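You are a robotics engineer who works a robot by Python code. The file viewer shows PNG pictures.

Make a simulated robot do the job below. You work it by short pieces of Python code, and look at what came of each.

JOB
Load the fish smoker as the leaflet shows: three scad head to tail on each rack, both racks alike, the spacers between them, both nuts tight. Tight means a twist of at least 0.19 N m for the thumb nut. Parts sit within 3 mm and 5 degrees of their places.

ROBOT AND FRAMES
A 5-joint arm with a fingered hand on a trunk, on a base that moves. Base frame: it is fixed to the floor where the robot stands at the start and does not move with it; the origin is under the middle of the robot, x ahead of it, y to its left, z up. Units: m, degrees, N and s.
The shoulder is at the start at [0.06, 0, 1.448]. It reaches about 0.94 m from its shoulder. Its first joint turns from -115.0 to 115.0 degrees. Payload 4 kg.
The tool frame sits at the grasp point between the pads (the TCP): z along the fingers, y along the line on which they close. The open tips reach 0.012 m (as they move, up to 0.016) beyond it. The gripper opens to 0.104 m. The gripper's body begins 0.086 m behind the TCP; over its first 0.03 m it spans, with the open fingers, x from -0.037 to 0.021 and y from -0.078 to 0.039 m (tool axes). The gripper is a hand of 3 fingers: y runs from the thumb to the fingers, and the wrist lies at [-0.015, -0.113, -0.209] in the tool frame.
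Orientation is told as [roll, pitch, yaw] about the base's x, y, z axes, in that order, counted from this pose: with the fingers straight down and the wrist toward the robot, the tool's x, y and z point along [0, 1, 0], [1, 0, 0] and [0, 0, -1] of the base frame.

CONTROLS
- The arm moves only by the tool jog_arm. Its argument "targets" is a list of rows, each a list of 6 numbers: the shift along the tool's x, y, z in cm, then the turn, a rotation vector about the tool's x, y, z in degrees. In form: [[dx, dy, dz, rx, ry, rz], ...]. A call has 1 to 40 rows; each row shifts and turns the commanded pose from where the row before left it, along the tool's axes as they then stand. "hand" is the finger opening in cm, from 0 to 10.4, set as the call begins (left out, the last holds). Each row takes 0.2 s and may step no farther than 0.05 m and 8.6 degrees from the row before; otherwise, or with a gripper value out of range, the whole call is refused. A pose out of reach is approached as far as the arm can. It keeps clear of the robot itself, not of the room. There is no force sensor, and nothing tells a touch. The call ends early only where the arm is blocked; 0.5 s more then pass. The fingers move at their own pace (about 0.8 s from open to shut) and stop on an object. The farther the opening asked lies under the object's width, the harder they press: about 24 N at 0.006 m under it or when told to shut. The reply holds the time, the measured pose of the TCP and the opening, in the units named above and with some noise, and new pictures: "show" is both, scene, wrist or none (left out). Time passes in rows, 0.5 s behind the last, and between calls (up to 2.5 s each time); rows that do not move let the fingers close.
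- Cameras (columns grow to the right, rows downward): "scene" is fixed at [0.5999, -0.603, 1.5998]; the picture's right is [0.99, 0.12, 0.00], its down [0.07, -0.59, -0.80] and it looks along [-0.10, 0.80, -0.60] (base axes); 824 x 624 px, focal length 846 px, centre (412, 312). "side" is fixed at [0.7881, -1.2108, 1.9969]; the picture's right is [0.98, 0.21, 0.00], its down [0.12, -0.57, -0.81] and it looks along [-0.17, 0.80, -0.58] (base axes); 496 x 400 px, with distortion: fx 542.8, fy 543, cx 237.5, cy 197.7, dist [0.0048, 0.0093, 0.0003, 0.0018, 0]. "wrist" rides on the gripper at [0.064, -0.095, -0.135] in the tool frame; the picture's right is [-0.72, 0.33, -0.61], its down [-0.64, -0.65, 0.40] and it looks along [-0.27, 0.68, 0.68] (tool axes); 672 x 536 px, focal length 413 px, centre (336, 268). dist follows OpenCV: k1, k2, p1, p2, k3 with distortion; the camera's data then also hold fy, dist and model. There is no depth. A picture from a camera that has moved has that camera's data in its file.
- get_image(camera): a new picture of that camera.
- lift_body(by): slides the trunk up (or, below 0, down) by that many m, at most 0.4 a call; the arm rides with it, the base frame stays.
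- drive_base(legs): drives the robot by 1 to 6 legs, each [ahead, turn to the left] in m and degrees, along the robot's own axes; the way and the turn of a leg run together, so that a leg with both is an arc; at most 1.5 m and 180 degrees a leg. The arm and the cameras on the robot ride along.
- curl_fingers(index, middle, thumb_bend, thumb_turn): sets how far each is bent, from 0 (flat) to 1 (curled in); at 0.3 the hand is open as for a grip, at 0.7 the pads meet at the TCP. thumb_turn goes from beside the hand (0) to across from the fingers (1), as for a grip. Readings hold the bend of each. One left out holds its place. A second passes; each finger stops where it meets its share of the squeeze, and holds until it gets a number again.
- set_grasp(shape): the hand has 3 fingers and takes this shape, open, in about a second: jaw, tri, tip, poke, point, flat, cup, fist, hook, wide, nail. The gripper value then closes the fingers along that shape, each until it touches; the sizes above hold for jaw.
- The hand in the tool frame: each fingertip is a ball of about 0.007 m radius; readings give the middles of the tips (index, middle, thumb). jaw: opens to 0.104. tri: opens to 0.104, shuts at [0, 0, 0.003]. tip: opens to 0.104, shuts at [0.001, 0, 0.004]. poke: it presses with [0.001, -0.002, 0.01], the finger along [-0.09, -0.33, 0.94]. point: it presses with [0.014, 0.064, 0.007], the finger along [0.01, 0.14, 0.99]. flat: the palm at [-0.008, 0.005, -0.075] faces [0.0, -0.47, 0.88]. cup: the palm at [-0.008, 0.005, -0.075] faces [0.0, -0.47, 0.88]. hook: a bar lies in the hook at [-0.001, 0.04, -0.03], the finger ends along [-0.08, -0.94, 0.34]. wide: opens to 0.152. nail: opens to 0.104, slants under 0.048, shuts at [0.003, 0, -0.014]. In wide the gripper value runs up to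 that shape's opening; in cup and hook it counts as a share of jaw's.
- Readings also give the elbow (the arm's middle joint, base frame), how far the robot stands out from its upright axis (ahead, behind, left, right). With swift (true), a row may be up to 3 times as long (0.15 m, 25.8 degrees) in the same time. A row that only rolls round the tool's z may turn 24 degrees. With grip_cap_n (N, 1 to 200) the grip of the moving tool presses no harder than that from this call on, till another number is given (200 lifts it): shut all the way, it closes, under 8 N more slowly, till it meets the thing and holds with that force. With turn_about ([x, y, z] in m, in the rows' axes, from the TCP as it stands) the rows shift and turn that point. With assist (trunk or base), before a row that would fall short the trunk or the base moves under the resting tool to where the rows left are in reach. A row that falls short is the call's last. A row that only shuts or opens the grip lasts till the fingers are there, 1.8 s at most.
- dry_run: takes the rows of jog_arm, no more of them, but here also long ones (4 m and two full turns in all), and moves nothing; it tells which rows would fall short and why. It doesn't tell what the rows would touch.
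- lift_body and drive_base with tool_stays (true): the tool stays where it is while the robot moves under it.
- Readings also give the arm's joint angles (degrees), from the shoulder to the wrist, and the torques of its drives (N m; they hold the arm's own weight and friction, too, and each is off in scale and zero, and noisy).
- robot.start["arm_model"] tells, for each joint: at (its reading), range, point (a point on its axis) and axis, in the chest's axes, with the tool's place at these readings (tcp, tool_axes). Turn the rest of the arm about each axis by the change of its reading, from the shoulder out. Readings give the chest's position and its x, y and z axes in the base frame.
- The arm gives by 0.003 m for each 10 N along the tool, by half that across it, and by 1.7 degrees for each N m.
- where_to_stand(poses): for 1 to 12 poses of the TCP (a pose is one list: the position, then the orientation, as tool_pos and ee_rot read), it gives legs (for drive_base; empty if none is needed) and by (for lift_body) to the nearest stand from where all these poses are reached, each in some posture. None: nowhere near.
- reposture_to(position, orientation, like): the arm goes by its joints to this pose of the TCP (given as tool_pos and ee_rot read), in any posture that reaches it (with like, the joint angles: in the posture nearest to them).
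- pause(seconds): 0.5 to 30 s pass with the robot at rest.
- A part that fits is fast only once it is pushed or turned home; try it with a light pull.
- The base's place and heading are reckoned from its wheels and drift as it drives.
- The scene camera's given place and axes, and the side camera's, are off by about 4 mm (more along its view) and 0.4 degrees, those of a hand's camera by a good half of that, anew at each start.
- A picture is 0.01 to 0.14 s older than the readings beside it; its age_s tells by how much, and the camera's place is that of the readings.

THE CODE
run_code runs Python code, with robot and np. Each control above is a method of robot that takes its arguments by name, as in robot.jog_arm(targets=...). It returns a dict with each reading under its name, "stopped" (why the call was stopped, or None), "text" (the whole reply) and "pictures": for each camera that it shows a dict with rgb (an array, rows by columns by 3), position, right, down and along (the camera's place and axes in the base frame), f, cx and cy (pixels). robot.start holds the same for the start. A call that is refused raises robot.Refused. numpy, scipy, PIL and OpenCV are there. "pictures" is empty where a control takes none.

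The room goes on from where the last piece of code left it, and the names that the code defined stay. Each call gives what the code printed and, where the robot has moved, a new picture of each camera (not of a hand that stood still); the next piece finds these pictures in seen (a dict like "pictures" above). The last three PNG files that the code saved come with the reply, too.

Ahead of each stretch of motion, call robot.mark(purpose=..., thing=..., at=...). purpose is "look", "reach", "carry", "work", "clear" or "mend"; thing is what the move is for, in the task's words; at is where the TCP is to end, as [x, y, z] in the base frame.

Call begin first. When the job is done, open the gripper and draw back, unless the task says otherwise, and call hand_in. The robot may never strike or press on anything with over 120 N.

Request:
begin()

```text
The code runs in /workdir/runs/start0.
time_s: 0.0
tool_pos: [0.2968, -0.1396, 1.0196]
ee_rot: [0.2, -0.1, -34.2]
width: 0.1037
shape: jaw
bend: [0.3, 0.3, 0.3, 0.97]
fingertips: [[0.0056, 0.0583, 0.0028], [-0.0118, 0.0589, 0.0041], [-0.0001, -0.0587, 0.0018]]
joint angles: [33.8, 67.4, 0.0, 146.5, 0.0, -70.9, 0.5]
joint torques: [0.63, -10.65, -0.62, 3.29, 0.07, -0.69, -0.01]
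elbow: [0.3341, -0.1844, 1.5436]
trunk travel left (down, up): [-0.961, 0.029]
robot x, y, heading: [0.0034, -0.0035, -0.0]
stands out: [0.416, 0.286, 0.326, 0.326]
chest position: [-0.0003, 0.0007, 1.4477]
chest axes: [[1.0, 0.0, 0.0], [0.0, 1.0, 0.0], [0.0, 0.0, 1.0]]
at 0 s; pictures: scene, wrist, side
```

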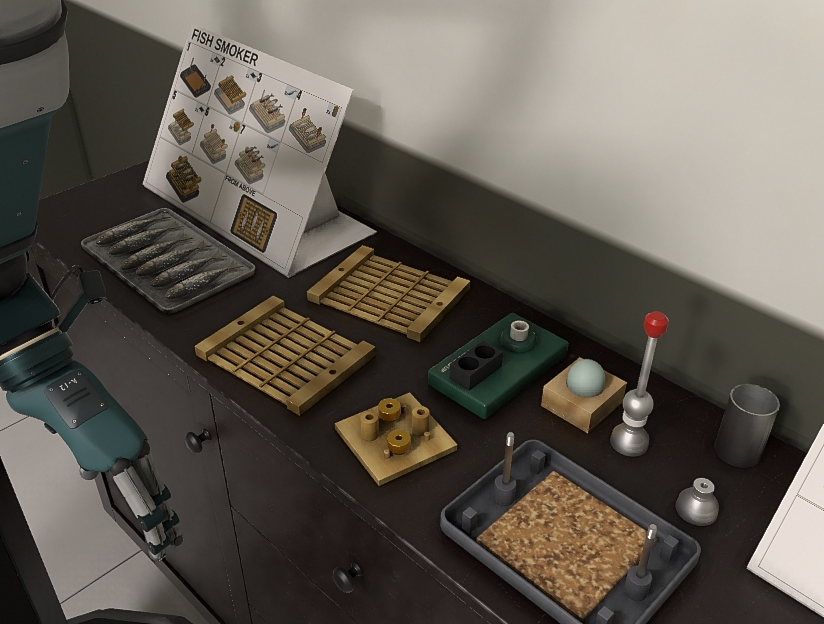

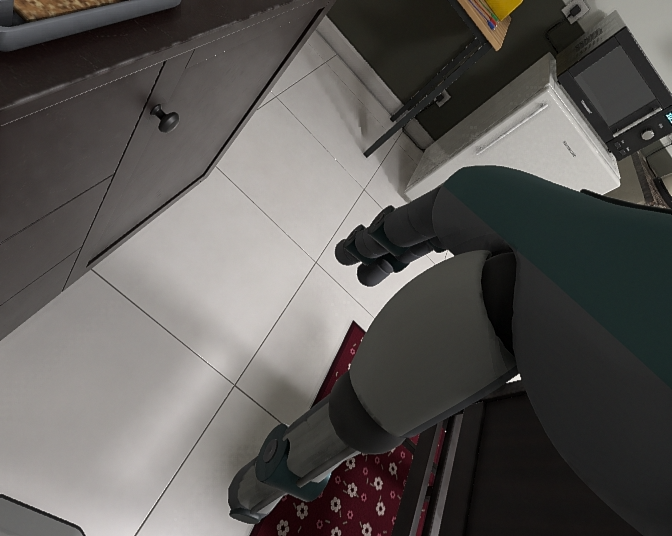

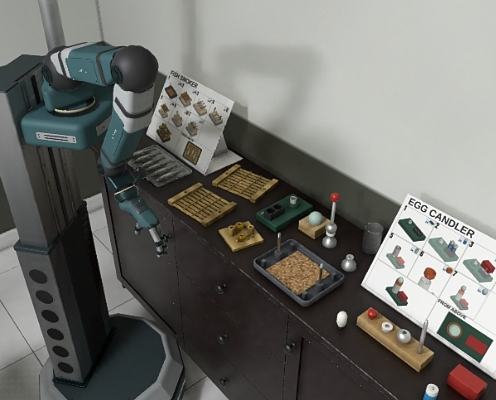

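```python
from PIL import Image
import cv2, json
print(robot.start.keys())
print(robot.start['arm_model'])
P=robot.start['pictures']
for k,v in P.items():
    print(k,{a:b for a,b in v.items() if a!='rgb'})
def crop(img,box,s,name):
    im=Image.fromarray(img).crop(box); im=im.resize((int(im.width*s),int(im.height*s)),Image.LANCZOS); im.save(name)
ims=[robot.get_image(camera='scene') for i in range(12)]
print(ims[0].keys(), ims[0]['text'])
```

```text
dict_keys(['stopped', 'text', 'time_s', 'tool_pos', 'ee_rot', 'width', 'shape', 'bend', 'fingertips', 'joint angles', 'joint torques', 'elbow', 'trunk travel left (down, up)', 'robot x, y, heading', 'stands out', 'chest position', 'chest axes', 'pictures', 'arm_model'])
{'at': [33.78, 67.4, 0.0, 146.47, 0.0, -70.87, 0.5], 'range': [[-112.0, 112.0], [-18.0, 155.0], [0.0, 0.0], [2.0, 147.0], [0.0, 0.0], [-115.0, 115.0], [-172.0, 172.0]], 'point': [[0.06, 0.0, -0.0999], [0.06, 0.0, 0.0001], [0.1381, -0.0523, 0.0392], [0.3323, -0.1822, 0.096], [0.3055, -0.1643, -0.0191], [0.1938, -0.0895, -0.2193], [0.2288, -0.113, -0.2752]], 'axis': [[0.0, 0.0, -1.0], [0.556, 0.8312, 0.0], [0.0, 0.0, 0.0], [0.556, 0.8312, 0.0], [0.0, 0.0, 0.0], [0.556, 0.8312, 0.0], [0.5003, -0.3346, -0.7986]], 'slides': [False, False, False, False, False, False, False], 'tcp': [0.2968, -0.1399, -0.4284], 'tool_axes': [[0.5617, 0.8273, 0.0053], [0.8273, -0.5617, 0.0], [0.003, 0.0044, -1.0]]}
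scene {'position': array([ 0.5999, -0.603 ,  1.5998]), 'right': array([0.9927, 0.1206, 0.    ]), 'down': array([ 0.0721, -0.5933, -0.8018]), 'along': array([-0.0967,  0.7959, -0.5976]), 'f': 846.1, 'cx': 412.0, 'cy': 312.0, 'age_s': 0.064}
wrist {'position': array([ 0.2522, -0.0349,  1.1545]), 'right': array([-0.1357, -0.7805,  0.6102]), 'down': array([-0.899 , -0.1619, -0.407 ]), 'along': array([ 0.4165, -0.6038, -0.6797]), 'f': 412.6, 'cx': 336.0, 'cy': 268.0, 'age_s': 0.035}
side {'position': array([ 0.7881, -1.2108,  1.9969]), 'right': array([0.9768, 0.2143, 0.    ]), 'down': array([ 0.1245, -0.5676, -0.8139]), 'along': array([-0.1744,  0.795 , -0.5811]), 'f': 542.8, 'cx': 237.5, 'cy': 197.7, 'fy': 543.0, 'dist': array([0.0048, 0.0093, 0.0003, 0.0018, 0.    ]), 'model': 'radial', 'age_s': 0.098}
dict_keys(['stopped', 'text', 'taken', 'pictures']) taken
at 0 s; pictures: none, as the robot has not moved
```

```python
print(ims[0]['pictures'].keys(), ims[0]['taken'])
A=np.stack([i['pictures']['scene']['rgb'].astype(float) for i in ims])
print(A.std(0).mean())
sc0=A.mean(0).clip(0,255).astype(np.uint8)
crop(sc0,(130,10,380,290),4,'a.png')
crop(sc0,(60,190,480,500),3,'b.png')
crop(sc0,(420,400,720,624),4,'c.png')
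```

```text
dict_keys(['scene']) 
0.7150119825202427
at 0 s; pictures: a.png, b.png, c.png
```

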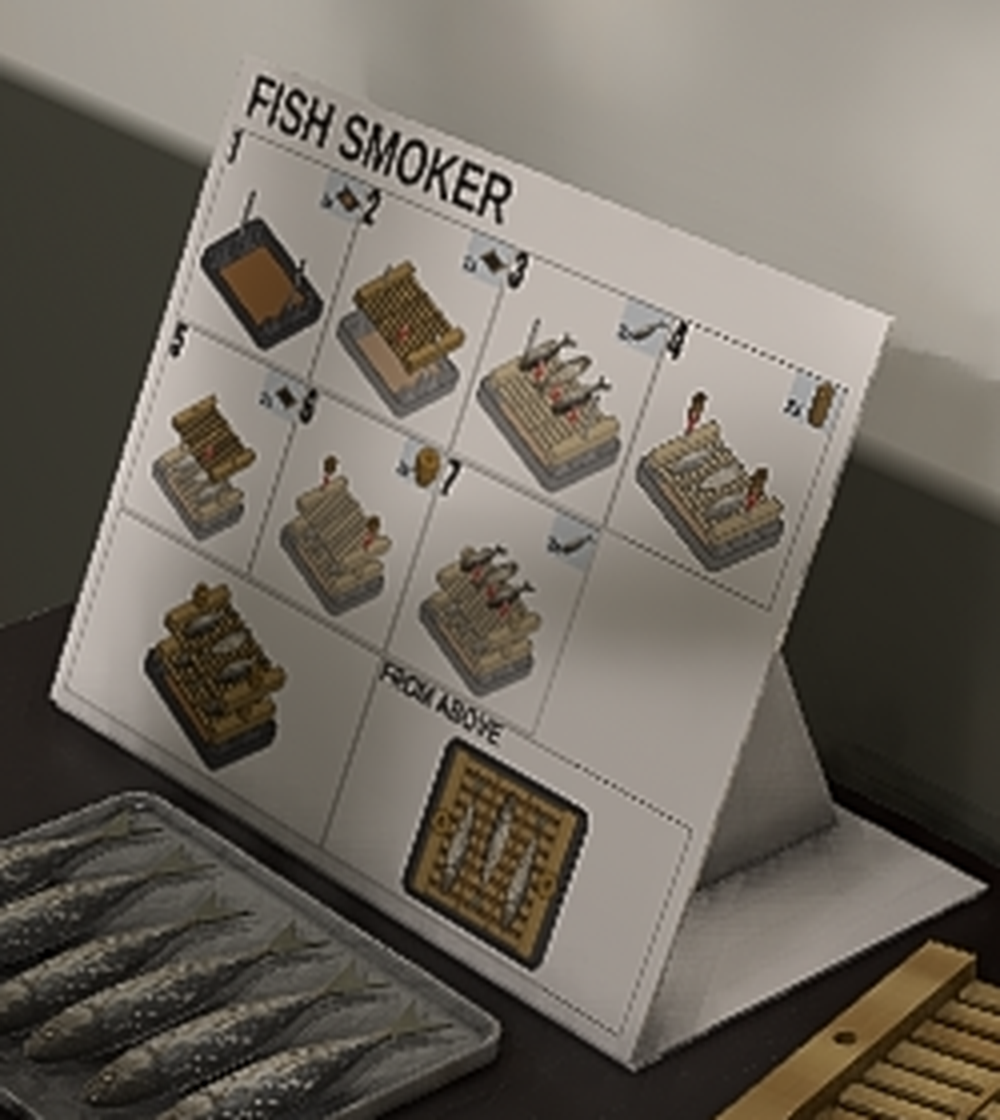

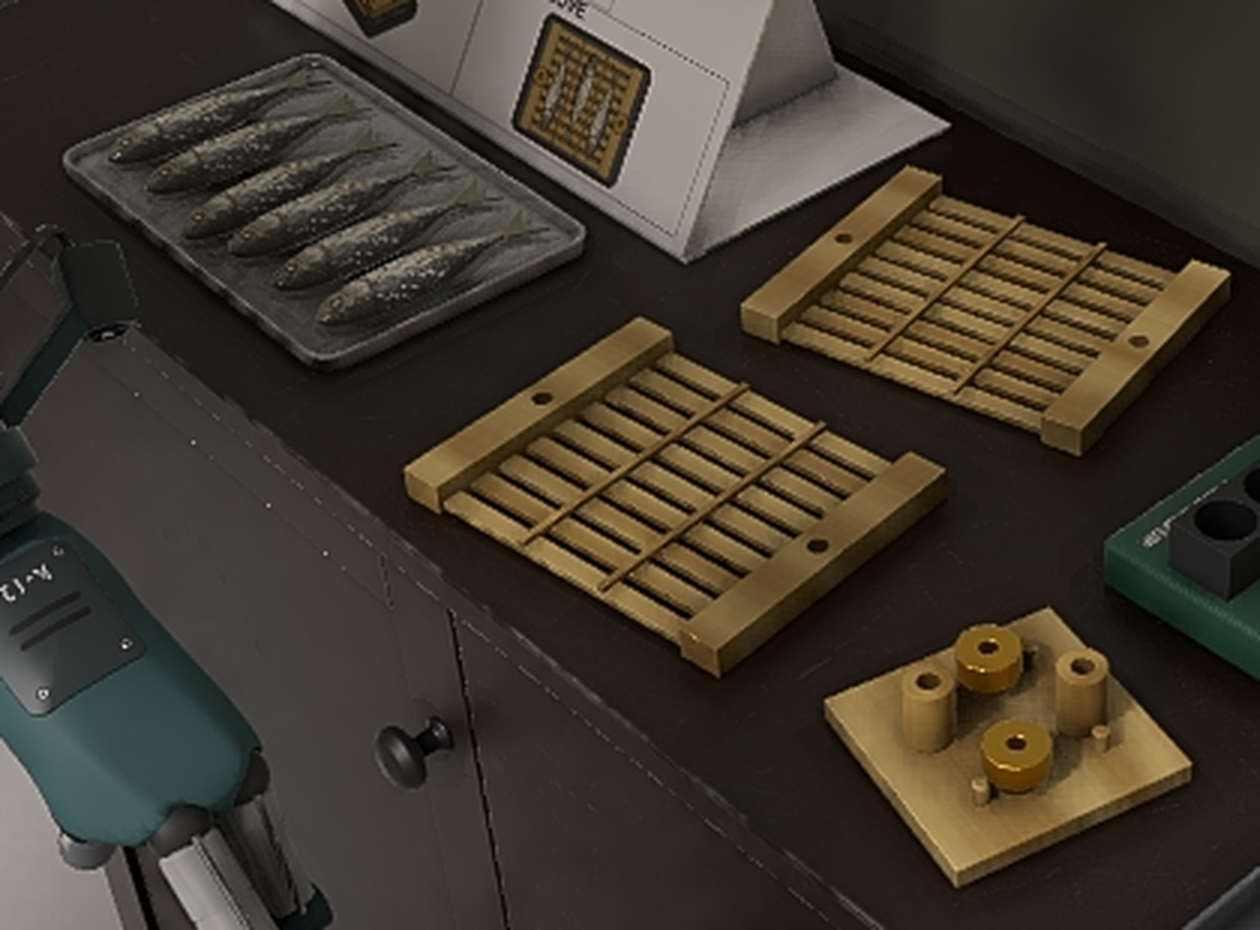

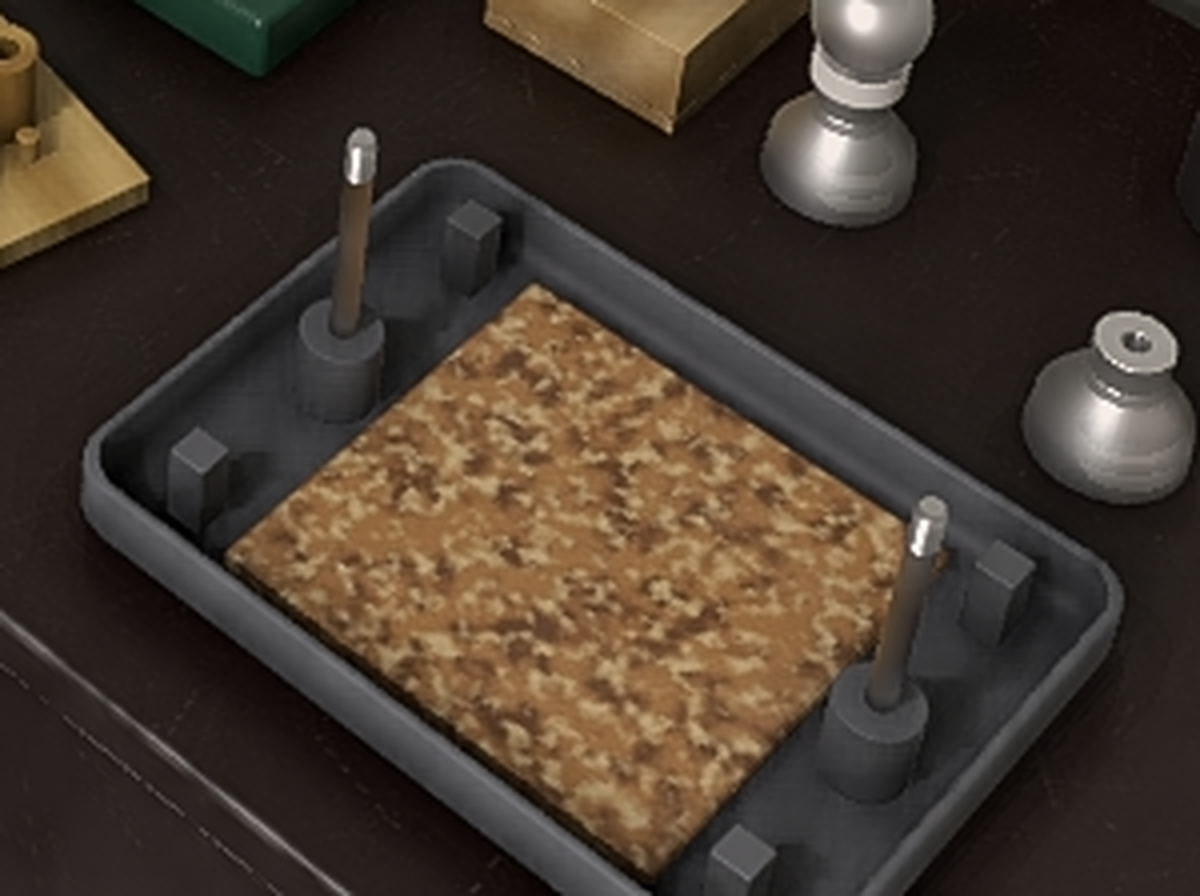

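```python
src=np.float32([[130+246/4,10+57/4],[130+892/4,10+318/4],[130+634/4,10+1068/4],[130+52/4,10+697/4]])
dst=np.float32([[0,0],[1400,0],[1400,1300],[0,1300]])
H=cv2.getPerspectiveTransform(src,dst)
w=cv2.warpPerspective(sc0,H,(1400,1300),flags=cv2.INTER_LANCZOS4)
w=np.clip(w*1.5,0,255).astype(np.uint8)
Image.fromarray(w).save('a.png')
B=np.stack([robot.get_image(camera='side')['pictures']['side']['rgb'].astype(float) for i in range(12)])
sd0=B.mean(0).clip(0,255).astype(np.uint8)
crop(sd0,(120,130,380,330),5,'b.png')
crop(w,(750,850,1300,1300),2,'c.png')
```

```text
at 0 s; pictures: a.png, b.png, c.png
```

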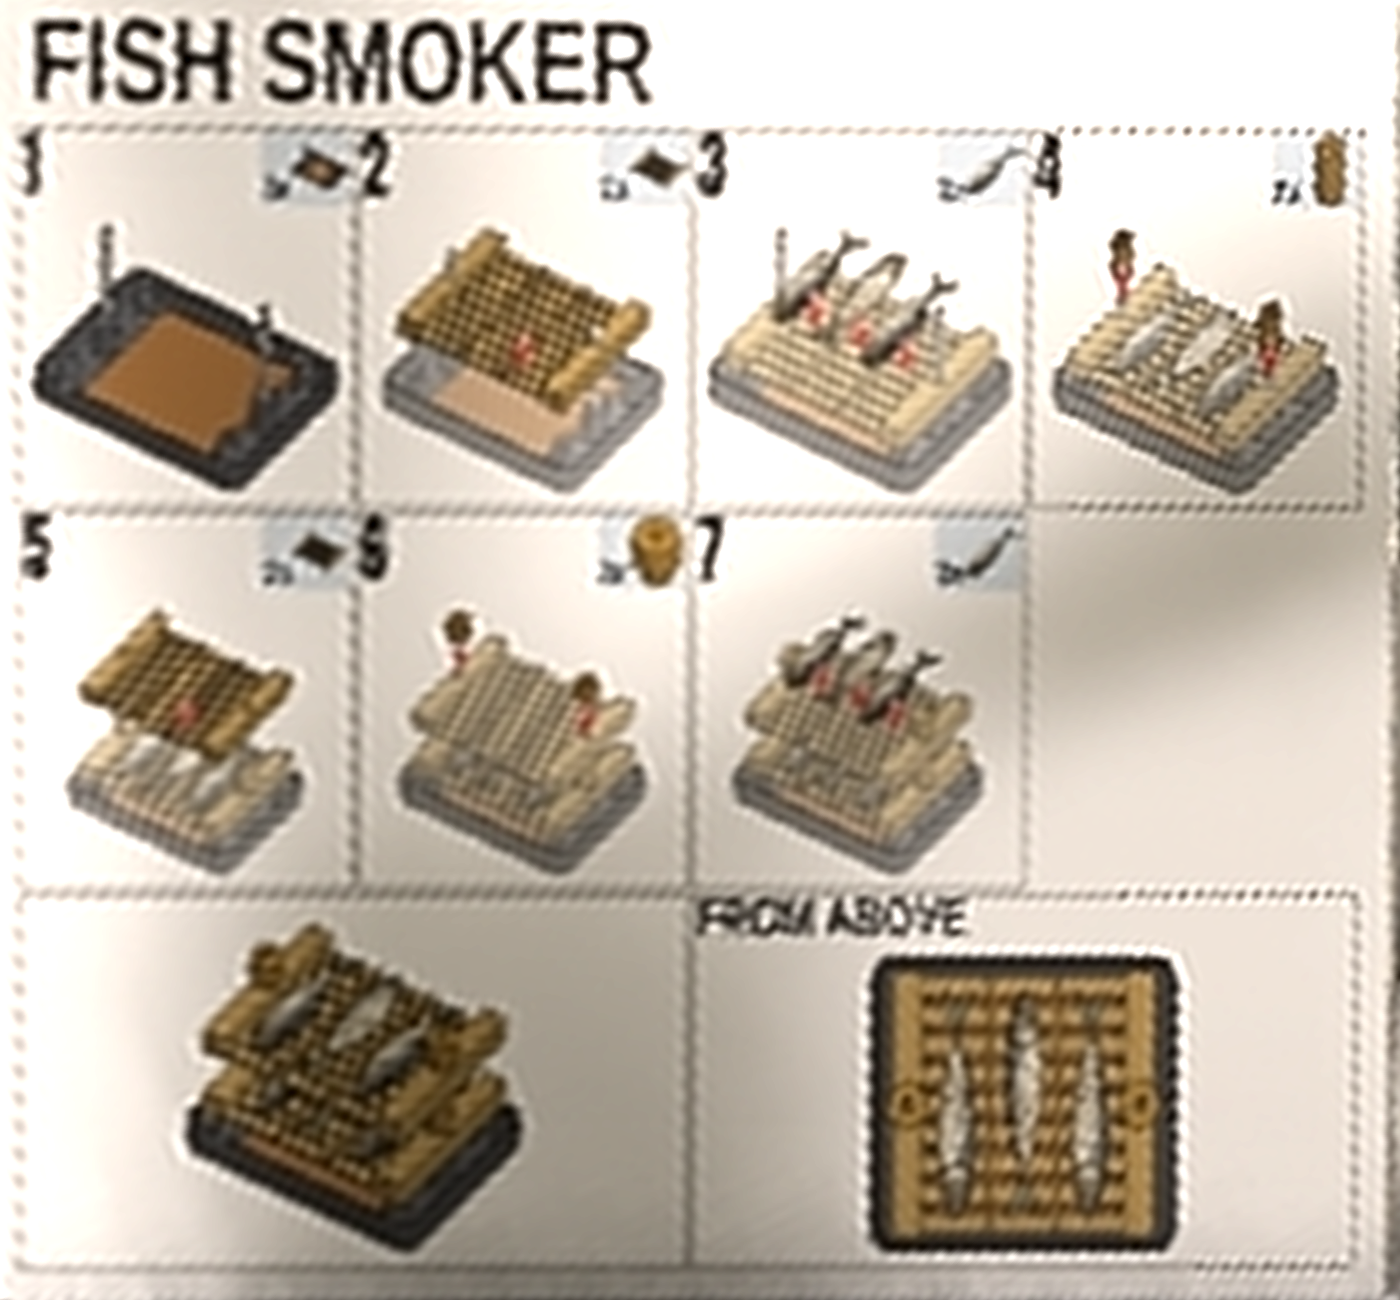

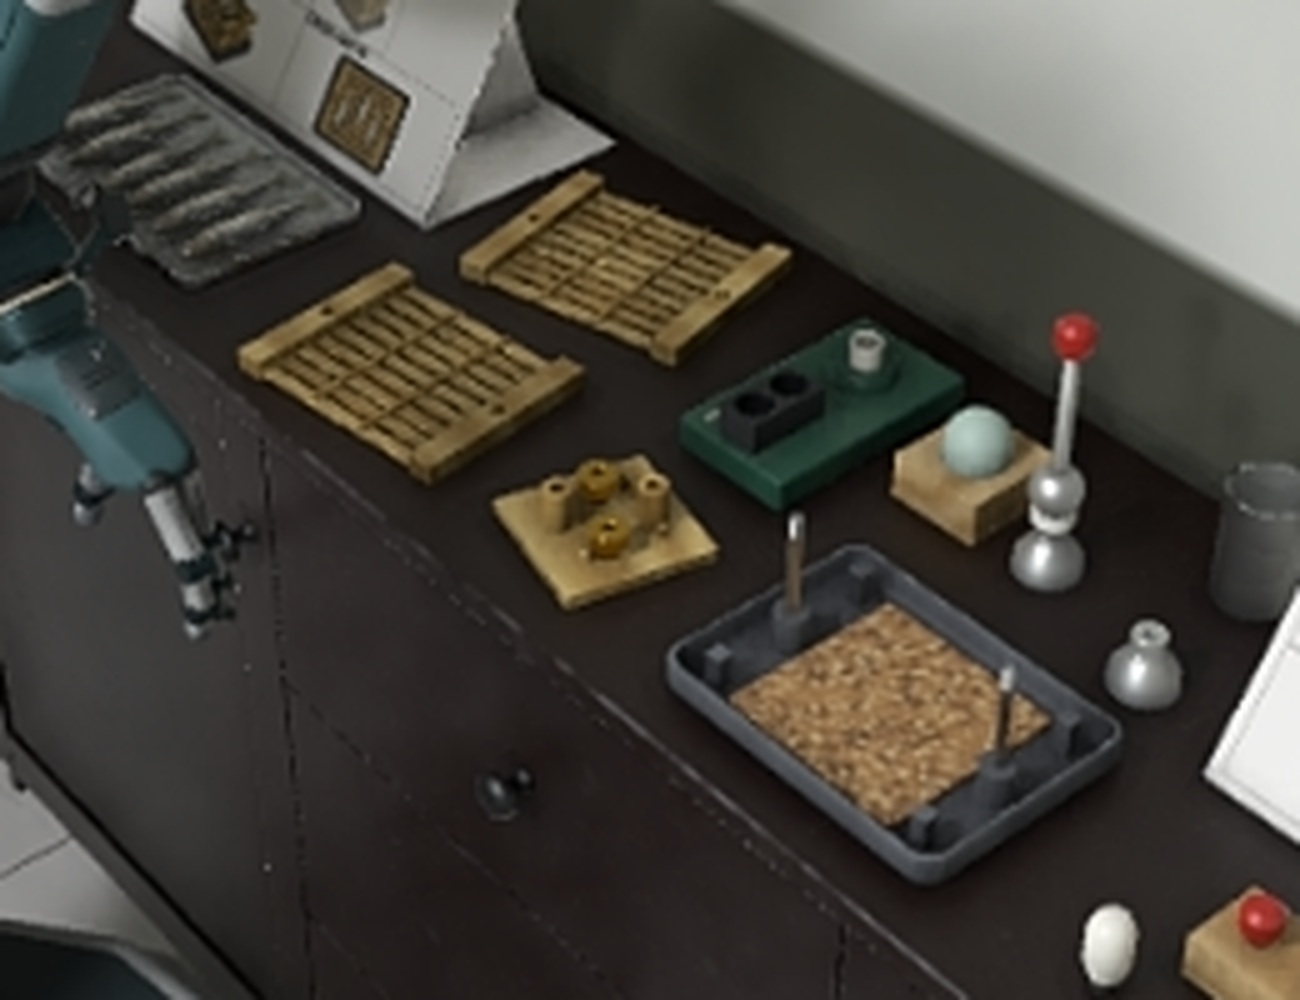

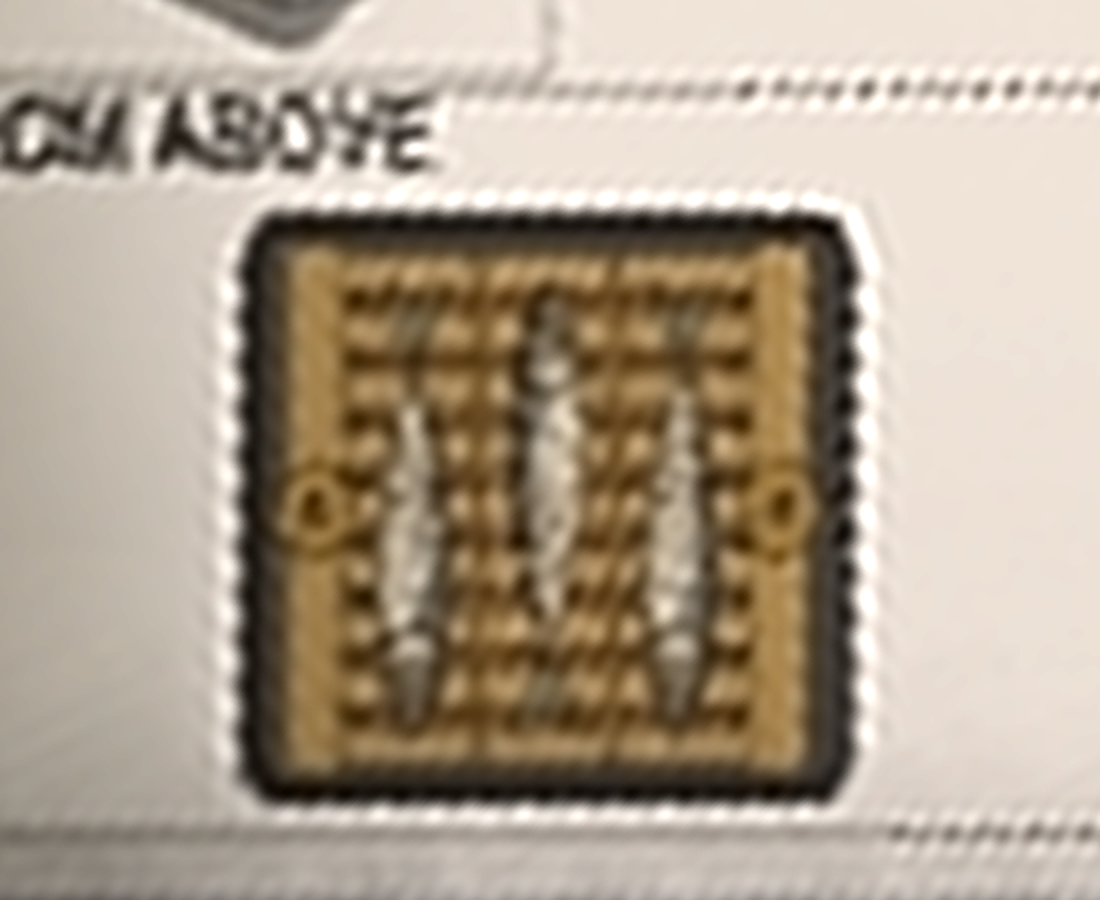

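```python
from scipy.spatial.transform import Rotation as Rot
from scipy.optimize import least_squares
np.set_printoptions(precision=4,suppress=True,linewidth=160)
SC={k:v for k,v in P['scene'].items() if k!='rgb'}; SD={k:v for k,v in P['side'].items() if k!='rgb'}
def ray(c,uv):
    x=(uv[0]-c['cx'])/c['f']; y=(uv[1]-c['cy'])/c.get('fy',c['f'])
    if 'dist' in c:
        x,y=cv2.undistortPoints(np.array([[[x,y]]],float),np.eye(3),np.array(c['dist']))[0,0]
    d=np.array(c['right'])*x+np.array(c['down'])*y+np.array(c['along']); return np.array(c['position']),d/np.linalg.norm(d)
def proj(c,X):
    X=np.asarray(X,float); d=X-np.array(c['position']); z=d@np.array(c['along']); x=d@np.array(c['right'])/z; y=d@np.array(c['down'])/z
    if 'dist' in c:
        k1,k2,p1,p2,k3=c['dist']; r2=x*x+y*y; f=1+k1*r2+k2*r2*r2
        x,y=x*f+2*p1*x*y+p2*(r2+2*x*x), y*f+p1*(r2+2*y*y)+2*p2*x*y
    return np.stack([c['cx']+c['f']*x, c['cy']+c.get('fy',c['f'])*y],-1)
def onz(c,uv,z):
    o,d=ray(c,uv); return o+d*(z-o[2])/d[2]
def tri(*obs):
    A=np.zeros((3,3));b=np.zeros(3)
    for c,uv in obs:
        o,d=ray(c,uv); M=np.eye(3)-np.outer(d,d); A+=M;b+=M@o
    X=np.linalg.solve(A,b); return X,[np.round(proj(c,X)-uv,1) for c,uv in obs]
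# pixel coordinates: continuous, pixel i spans i..i+1
b_=lambda x,y:(60+x/3,190+y/3); c_=lambda x,y:(420+x/4,400+y/4); s_=lambda x,y:(120+x/5,130+y/5)
pairs={'rackA h1':(b_(542,398),s_(328,310)),'rackA h2':(b_(818,546),s_(497,409)),'rackB h1':(b_(844,239),s_(534,217)),'rackB h2':(b_(1139,342),s_(721,295)),
'sp1':(b_(928,681),s_(557,487)),'sp2':(b_(1082,666),s_(652,485)),'n1':(b_(987,648),s_(598,470)),'n2':(b_(1016,744),s_(609,526)),
'post1':(c_(362,138),s_(797,517)),'post2':(c_(932,506),s_(1008,673)),'leaf':(b_(686,262),s_(424,225)),'leafb':(b_(952,125),s_(614,143)),'board':(b_(958,888),s_(566,610)),'red':((656,324),s_(1075,337))}
for k,(a,b) in pairs.items():
    print(k,*tri((SC,a),(SD,b)))
```

```text
rackA h1 [0.3422 0.0705 1.0605] [array([4.1, 3. ]), array([-1.3, -1.1])]
rackA h2 [0.4063 0.2076 0.8888] [array([ 5.9, -1.6]), array([-2.3,  0.4])]
rackB h1 [0.266  0.9065 0.576 ] [array([ 2.2, -2.9]), array([-1. ,  1.3])]
rackB h2 [0.5103 0.5364 0.7719] [array([ 1.4, -3.2]), array([-0.7,  1.3])]
sp1 [0.4659 0.1315 0.8898] [array([ 5.9, -2.4]), array([-2.2,  0.8])]
sp2 [0.5222 0.1735 0.8666] [array([ 4.5, -3.3]), array([-1.8,  1.1])]
n1 [0.4846 0.1693 0.8765] [array([ 6. , -3.3]), array([-2.3,  1.1])]
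n2 [0.5035 0.1169 0.8744] [array([ 6. , -3.1]), array([-2.3,  1. ])]
post1 [0.6315 0.0871 0.9266] [array([ 3.8, -4.2]), array([-1.4,  1.4])]
post2 [ 0.7733 -0.0319  0.9327] [array([ 2.8, -3.6]), array([-1. ,  1.2])]
leaf [ 0.46   -0.1231  1.2603] [array([8.8, 2.7]), array([-2.4, -0.9])]
leafb [0.3142 1.0746 0.5696] [array([-0.1, -0.9]), array([0. , 0.4])]
board [0.4887 0.0565 0.853 ] [array([ 6.1, -2.1]), array([-2.3,  0.6])]
red [0.7888 0.2116 1.0015] [array([ 0.8, -3.4]), array([-0.4,  1.2])]
at 0 s; pictures: none, as the robot has not moved
```

```python
def avg(cam,n=8):
    L=[robot.get_image(camera=cam)['pictures'][cam] for i in range(n)]
    c={k:v for k,v in L[-1].items() if k!='rgb'}
    for k in ['position','right','down','along']:
        c[k]=np.mean([np.array(l[k]) for l in L],0)
    return np.mean([l['rgb'].astype(float) for l in L],0).clip(0,255).astype(np.uint8),c
def gam(i,g=0.6): return (255*(i/255.)**g).astype(np.uint8)
wr0,W0=avg('wrist')
print(W0)
crop(gam(wr0),(0,0,350,280),3.5,'a.png')
crop(gam(sc0),(0,0,824,624),1.6,'b.png')
crop(gam(sd0),(0,0,496,400),2.6,'c.png')
```

```text
{'position': array([ 0.2522, -0.0349,  1.1545]), 'right': array([-0.1357, -0.7805,  0.6102]), 'down': array([-0.899 , -0.1619, -0.407 ]), 'along': array([ 0.4165, -0.6038, -0.6797]), 'f': 412.6, 'cx': 336.0, 'cy': 268.0, 'age_s': 0.035}
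at 0 s; pictures: a.png, b.png, c.png
```

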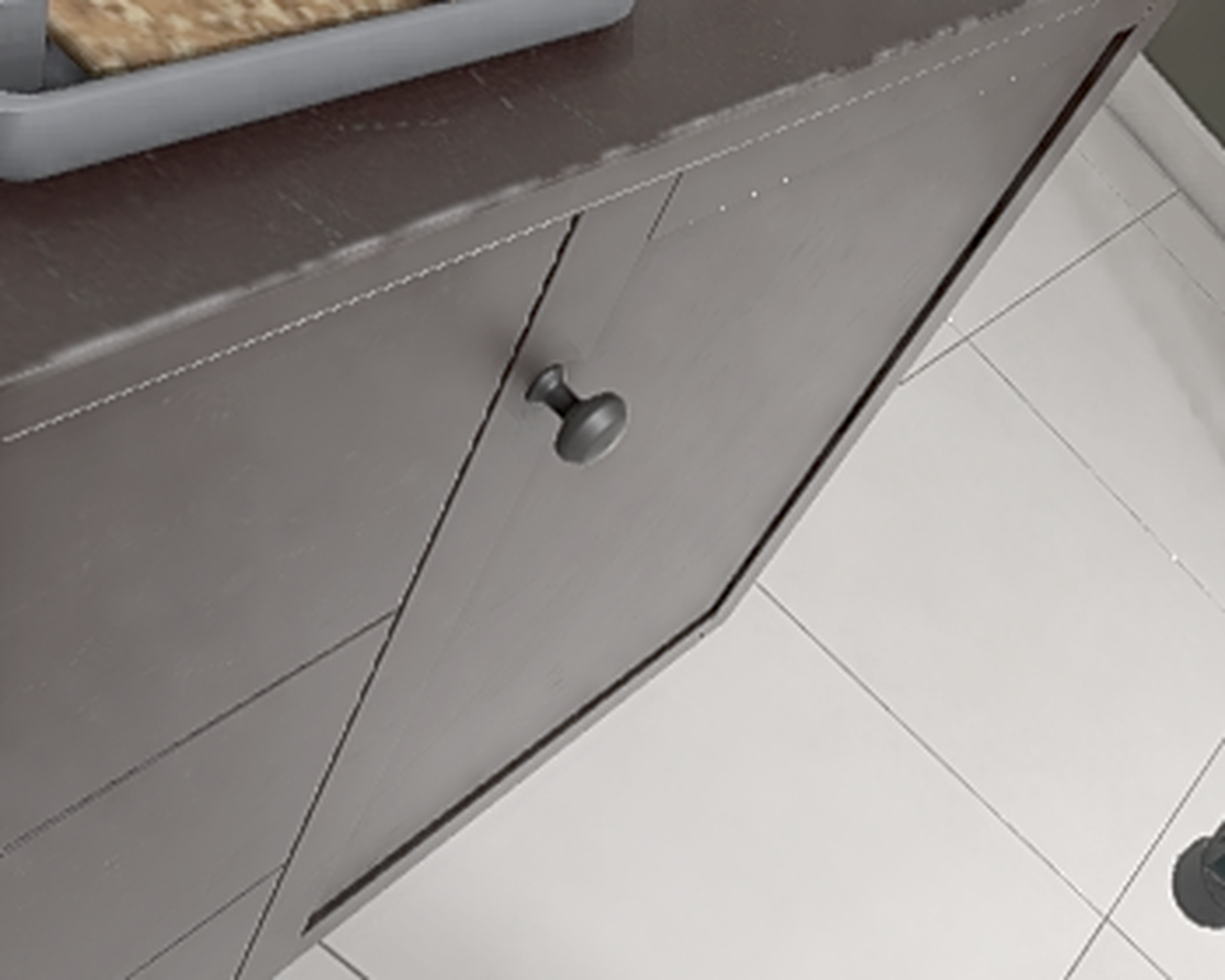

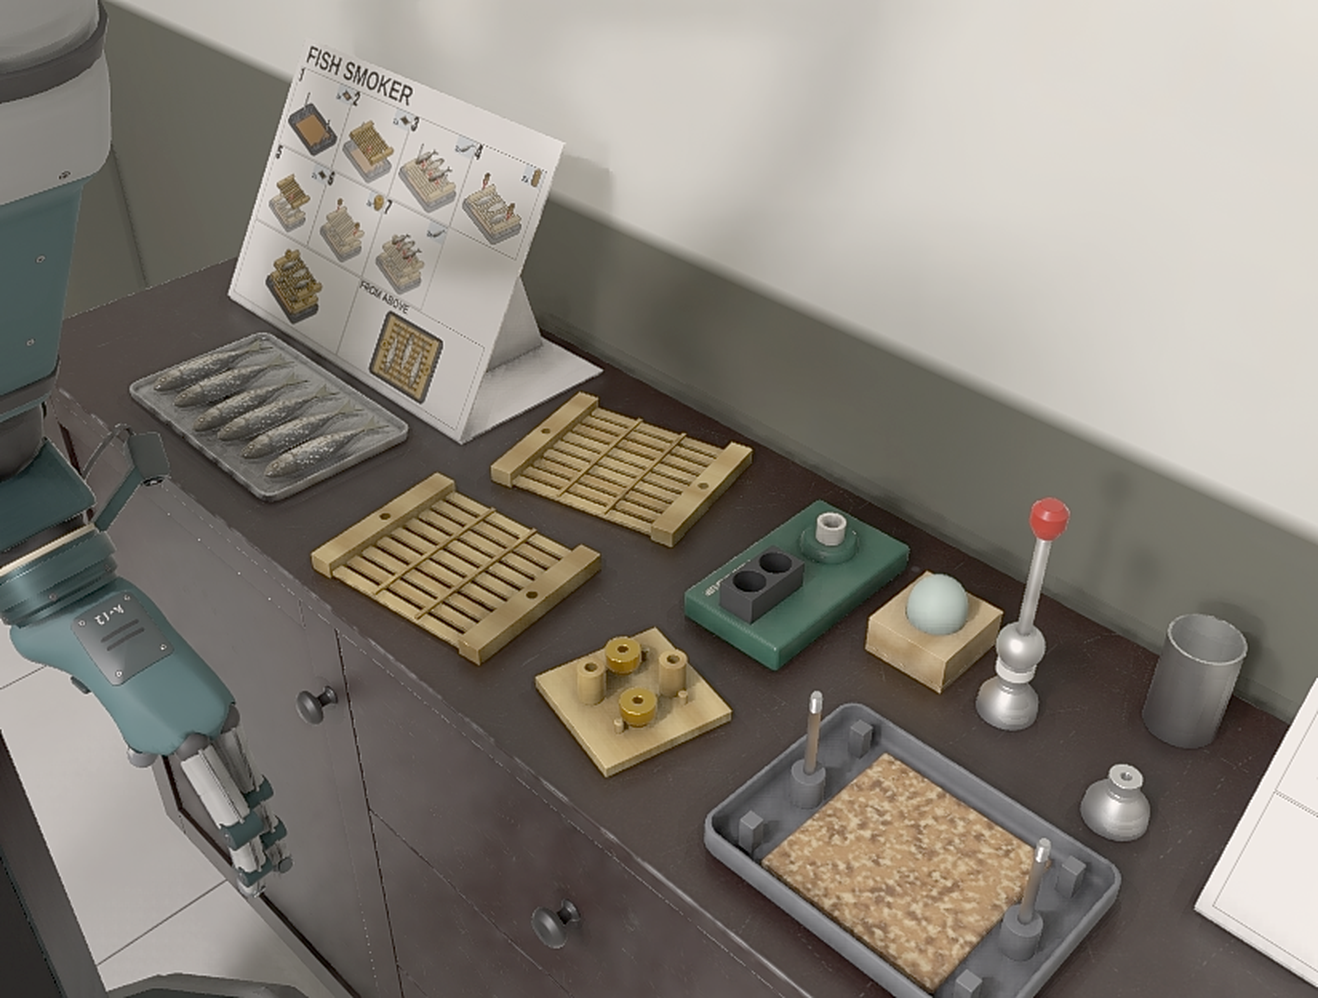

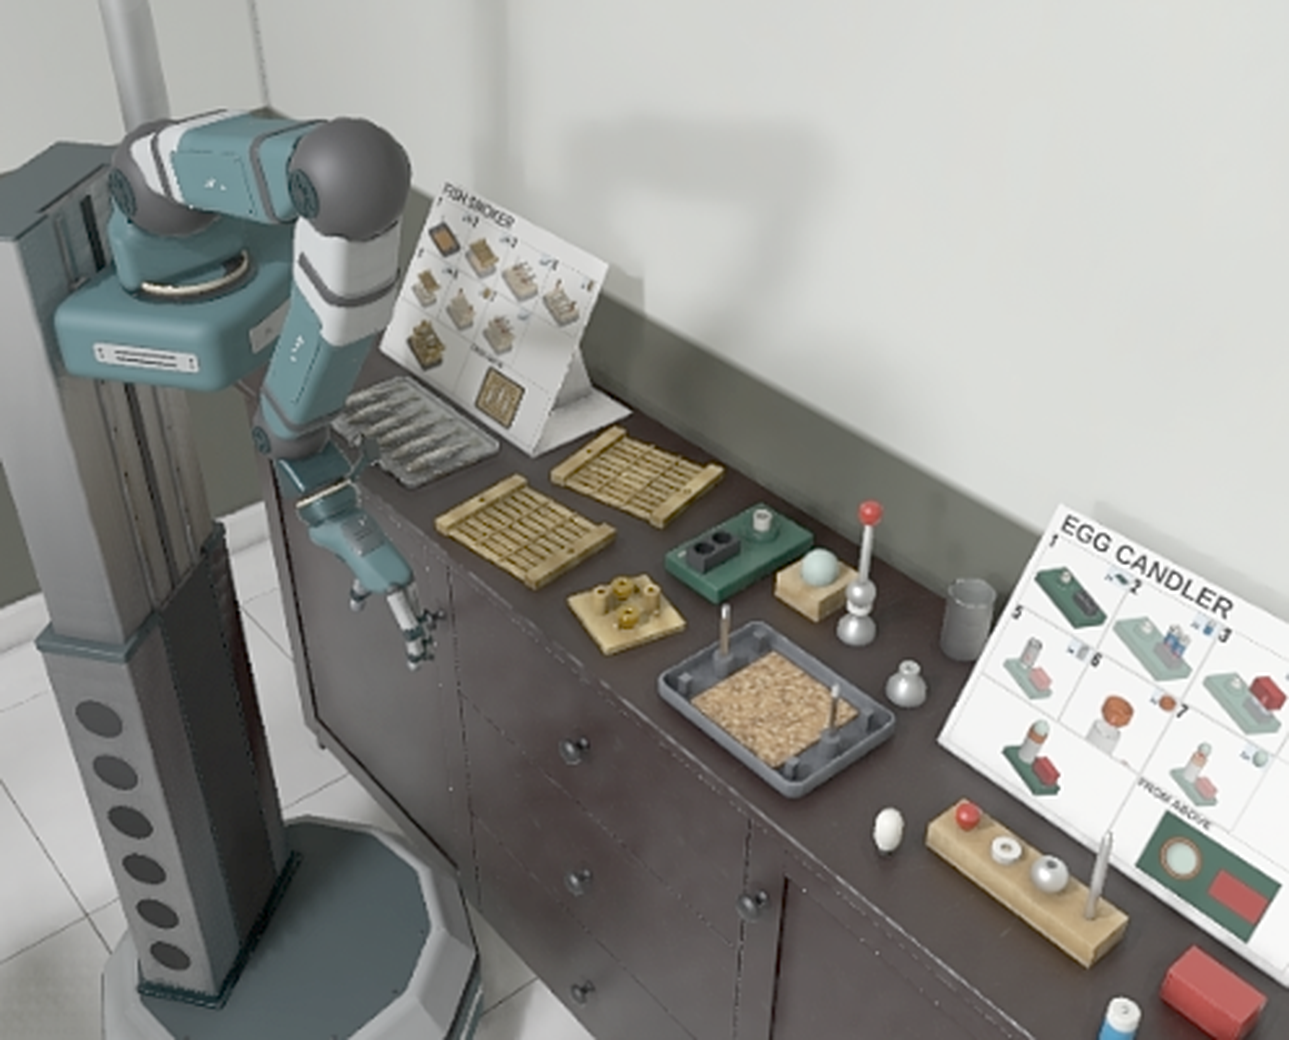

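```python
w_=lambda x,y:(x/3.5,y/3.5)
print(tri((W0,w_(97,71)),(SC,c_(226,556))))
print(tri((W0,w_(592,427)),(SD,(750/2.6,905/2.6))))
print(tri((W0,w_(579,213)),(SD,(751/2.6,818/2.6))))
# edge: planes
def plane(c,a,b):
    o,d1=ray(c,a);o,d2=ray(c,b);n=np.cross(d1,d2);n/=np.linalg.norm(n);return n,n@o
n1,d1=plane(W0,w_(50,362),w_(820,78)); n2,d2=plane(SC,(500/1.6,755/1.6),(770/1.6,985/1.6))
dirn=np.cross(n1,n2);dirn/=np.linalg.norm(dirn);print(dirn)
for x in [0.4,0.5,0.6]:
    print(np.linalg.solve(np.array([n1,n2,[1,0,0]]),[d1,d2,x]))
for z in [0.85,0.87,0.89]:
    print(z,[onz(SC,pairs[k][0],z+h)[:2] for k,h in [('rackA h1',.015),('rackA h2',.015),('rackB h1',.015),('rackB h2',.015)]])
```

```text
(array([ 0.5995, -0.0115,  0.8594]), [array([2.5, 3.6]), array([ 1.2, -2.2])])
(array([ 0.7076, -0.1641,  0.7085]), [array([-1.6, -3.6]), array([-1.2,  1.1])])
(array([ 0.6983, -0.1274,  0.8084]), [array([-2.1, -5. ]), array([-1.2,  1.4])])
[-0.6152  0.7174 -0.327 ]
[ 0.4    -0.0571  1.033 ]
[ 0.5    -0.1737  1.0861]
[ 0.6    -0.2903  1.1393]
0.85 [array([0.241 , 0.3208]), array([0.3926, 0.2307]), array([0.3584, 0.4719]), array([0.519 , 0.4001])]
0.87 [array([0.2508, 0.2956]), array([0.3982, 0.208 ]), array([0.365 , 0.4426]), array([0.5212, 0.3728])]
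0.89 [array([0.2606, 0.2705]), array([0.4039, 0.1853]), array([0.3716, 0.4134]), array([0.5234, 0.3455])]
at 0 s; pictures: none, as the robot has not moved
```

```python
def ortho(img,c,z,cen,ang,W,Hh,res=0.0005,grid=0.05):
    # top view: image right = direction ang, image up = ang+90
    a=np.radians(ang); u=np.array([np.cos(a),np.sin(a),0]); v=np.array([-np.sin(a),np.cos(a),0])
    nx,ny=int(W/res),int(Hh/res)
    xs=(np.arange(nx)+.5-nx/2)*res; ys=-(np.arange(ny)+.5-ny/2)*res
    X=np.array([cen[0],cen[1],z])+xs[None,:,None]*u+ys[:,None,None]*v
    uv=proj(c,X).astype(np.float32)-0.5
    out=cv2.remap(img,uv[...,0],uv[...,1],cv2.INTER_CUBIC)
    f=lambda px,py: np.array([cen[0],cen[1],z])+(px-nx/2)*res*u-(py-ny/2)*res*v
    return out,f
o,f=ortho(gam(sc0,.7),SC,0.86,(0.42,0.33),-35,1.2,0.6,res=0.0008)
Image.fromarray(o).save('a.png')
e1=onz(SC,(500/1.6,755/1.6),.85);e2=onz(SC,(770/1.6,985/1.6),.85);print(e1,e2,np.degrees(np.arctan2(*(e2-e1)[1::-1])))
def hgt(top,bot,zb):
    B=onz(SC,bot,zb); r=least_squares(lambda h: proj(SC,B+[0,0,h[0]])-top,[0.01]); return r.x[0],r.fun
print('bar h',hgt(b_(719,652),b_(720,678),.85),hgt(b_(1079,430),b_(1080,456),.85))
for n,pts in {'A':[(404,470),(439,488),(673,334),(641,316),(681,627),(719,652),(946,470),(912,452)],'B':[(741,303),(776,318),(942,175),(909,165),(1041,417),(1079,430),(1230,272),(1194,260)]}.items():
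    Q=np.array([onz(SC,b_(*p),.864) for p in pts]);print(n,Q[:,:2].round(4).tolist())
    print(np.linalg.norm(Q[0]-Q[1]),np.linalg.norm(Q[0]-Q[3]),np.linalg.norm(Q[5]-Q[6]),np.linalg.norm(Q[0]-Q[5]))
crop(gam(sc0),(0,250,250,600),3.5,'b.png')
crop(gam(sc0),(70,190,270,320),6,'c.png')
```

```text
[0.3999 0.0672 0.85  ] [ 0.6087 -0.1009  0.85  ] -38.83720548342596
bar h (np.float64(0.014894323844712724), array([-0.6125,  0.0665])) (np.float64(0.015560097437687392), array([0.3898, 0.0028]))
A [[0.1929, 0.2614], [0.213, 0.2507], [0.2901, 0.3804], [0.2705, 0.3934], [0.3446, 0.1729], [0.3642, 0.1596], [0.4403, 0.2914], [0.4226, 0.3026]]
0.022722280053572866 0.15317994778365526 0.15216817388289958 0.19923323429085038
B [[0.3175, 0.4104], [0.3377, 0.3998], [0.399, 0.5407], [0.3796, 0.5486], [0.4787, 0.3361], [0.4976, 0.3284], [0.5593, 0.4674], [0.5402, 0.476]]
0.022735445629548056 0.15144663204482478 0.15207838361175147 0.19786748309353663
at 0 s; pictures: a.png, b.png, c.png
```

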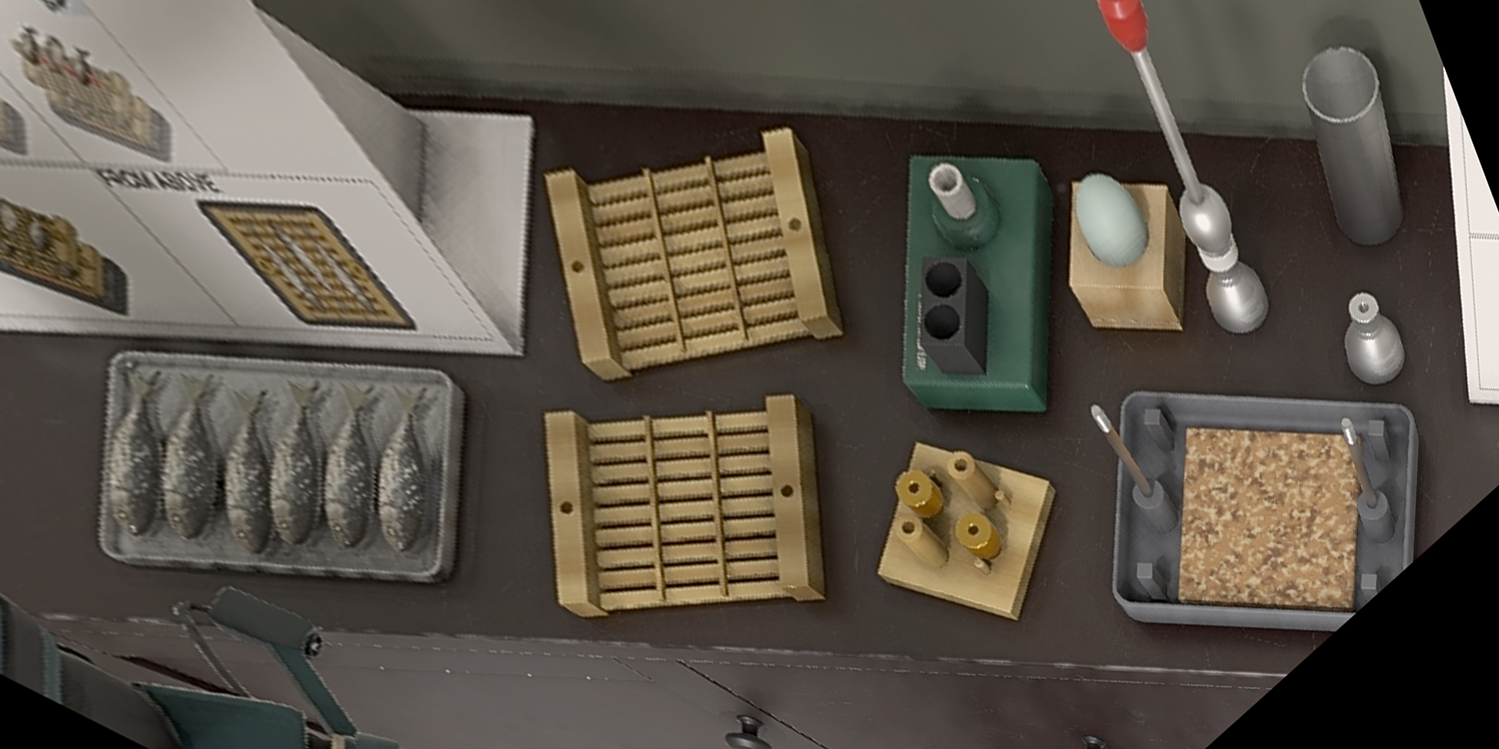

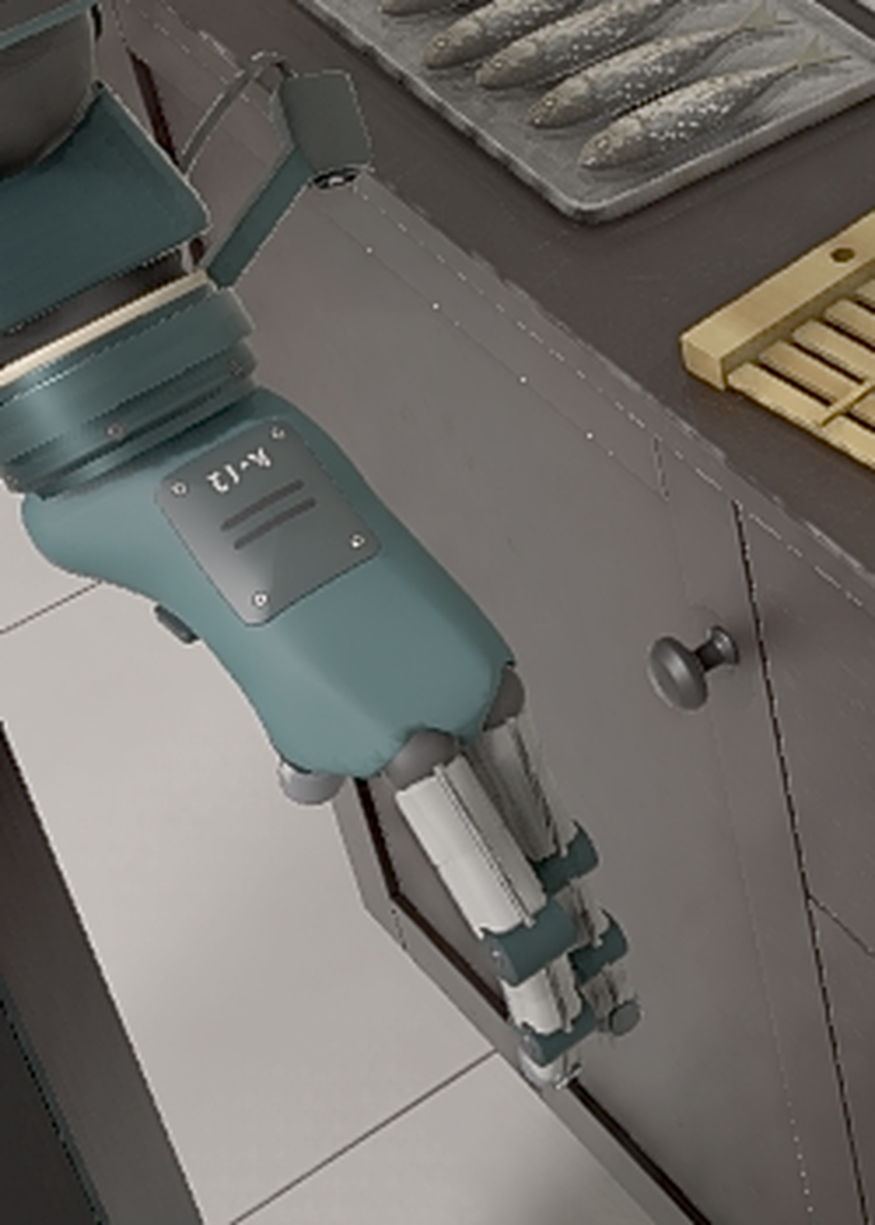

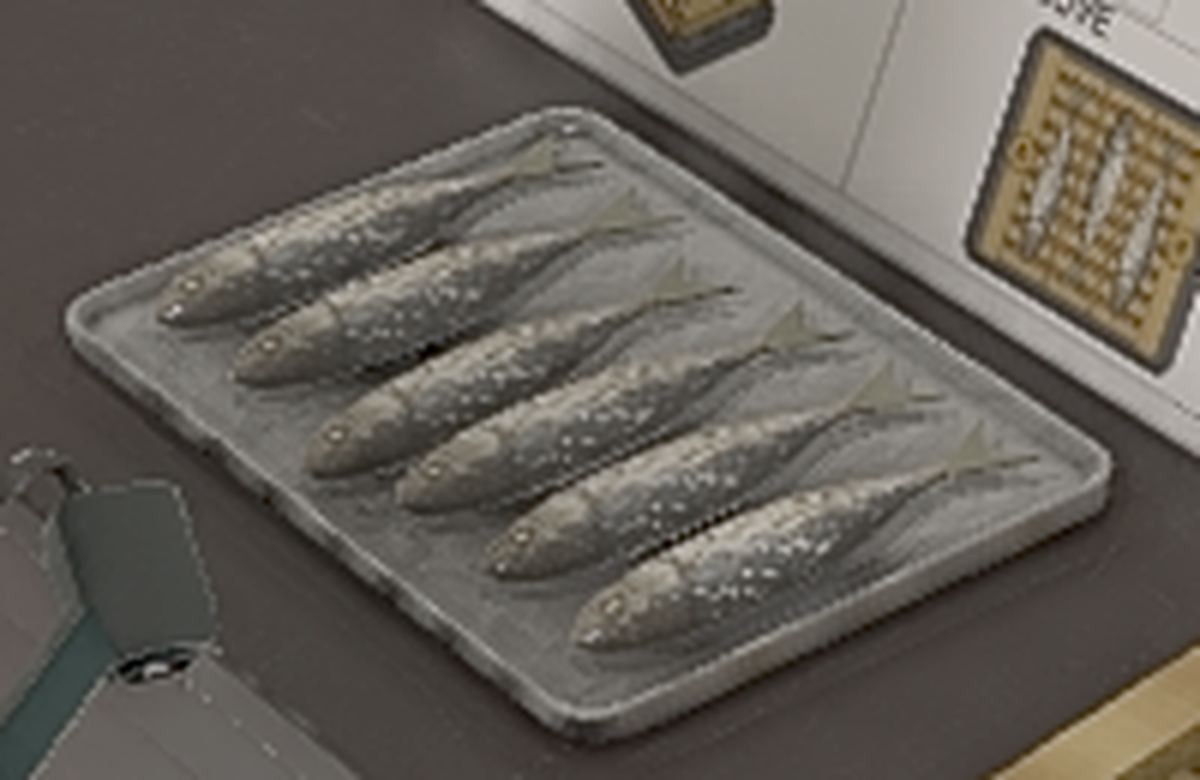

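```python
R0=np.array([[0,1,0],[1,0,0],[0,0,-1.]]).T
def RofE(e): return Rot.from_euler('xyz',e,degrees=True).as_matrix()@R0
def EofR(R): return Rot.from_matrix(R@R0.T).as_euler('xyz',degrees=True)
st=robot.start; Rs=RofE(st['ee_rot']); ps=np.array(st['tool_pos'])
print(Rs.T)
def to_tool_plane(c,uv,x,R,p):
    o,d=ray(c,uv); o=R.T@(o-p); d=R.T@d; return o+d*(x-o[0])/d[0]
q_=lambda x,y:(x/3.5,250+y/3.5)
for n,uv,x in [('mMCP',(418,765),-.017),('mPIP',(530,945),-.014),('mDIP',(560,1035),-.013),('mtip',(556,1066),-.012),('iMCP',(492,697),.004),('iPIP',(562,860),.005),('iDIP',(596,950),.005)]:
    print(n,to_tool_plane(SC,q_(*uv),x,Rs,ps))
for t in st['fingertips']:
    X=ps+Rs@t; print((proj(SC,X)-[0,250])*3.5, proj(W0,X))
am=st['arm_model']; Rm=np.array(am['tool_axes']).T
print('roll axis in tool',Rm.T@am['axis'][6], 'wrist',Rm.T@(np.array(am['point'][5])-am['tcp']),Rm.T@(np.array(am['point'][6])-am['tcp']))
crop(gam(wr0),(200,150,560,536),3,'a.png')
crop(gam(sd0),(90,160,200,280),8,'b.png')
```

```text
[[ 0.5621  0.8271  0.0035]
 [ 0.8271 -0.5621  0.0017]
 [ 0.0034  0.0019 -1.    ]]
mMCP [-0.017   0.0342 -0.0825]
mPIP [-0.014   0.0581 -0.0367]
mDIP [-0.013  0.058 -0.003]
mtip [-0.012   0.0486  0.0179]
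iMCP [ 0.004   0.0339 -0.0876]
iPIP [ 0.005   0.0446 -0.0393]
iDIP [ 0.005   0.0497 -0.0107]
[ 629.1075 1003.3935] [348.939 251.043]
[ 571.7442 1052.7419] [370.9863 272.6916]
[339.3365 776.9863] [253.5611 485.223 ]
roll axis in tool [-0.      0.6018  0.7986] wrist [-0.0151 -0.1135 -0.2092] [-0.0151 -0.0714 -0.1533]
at 0 s; pictures: a.png, b.png
```

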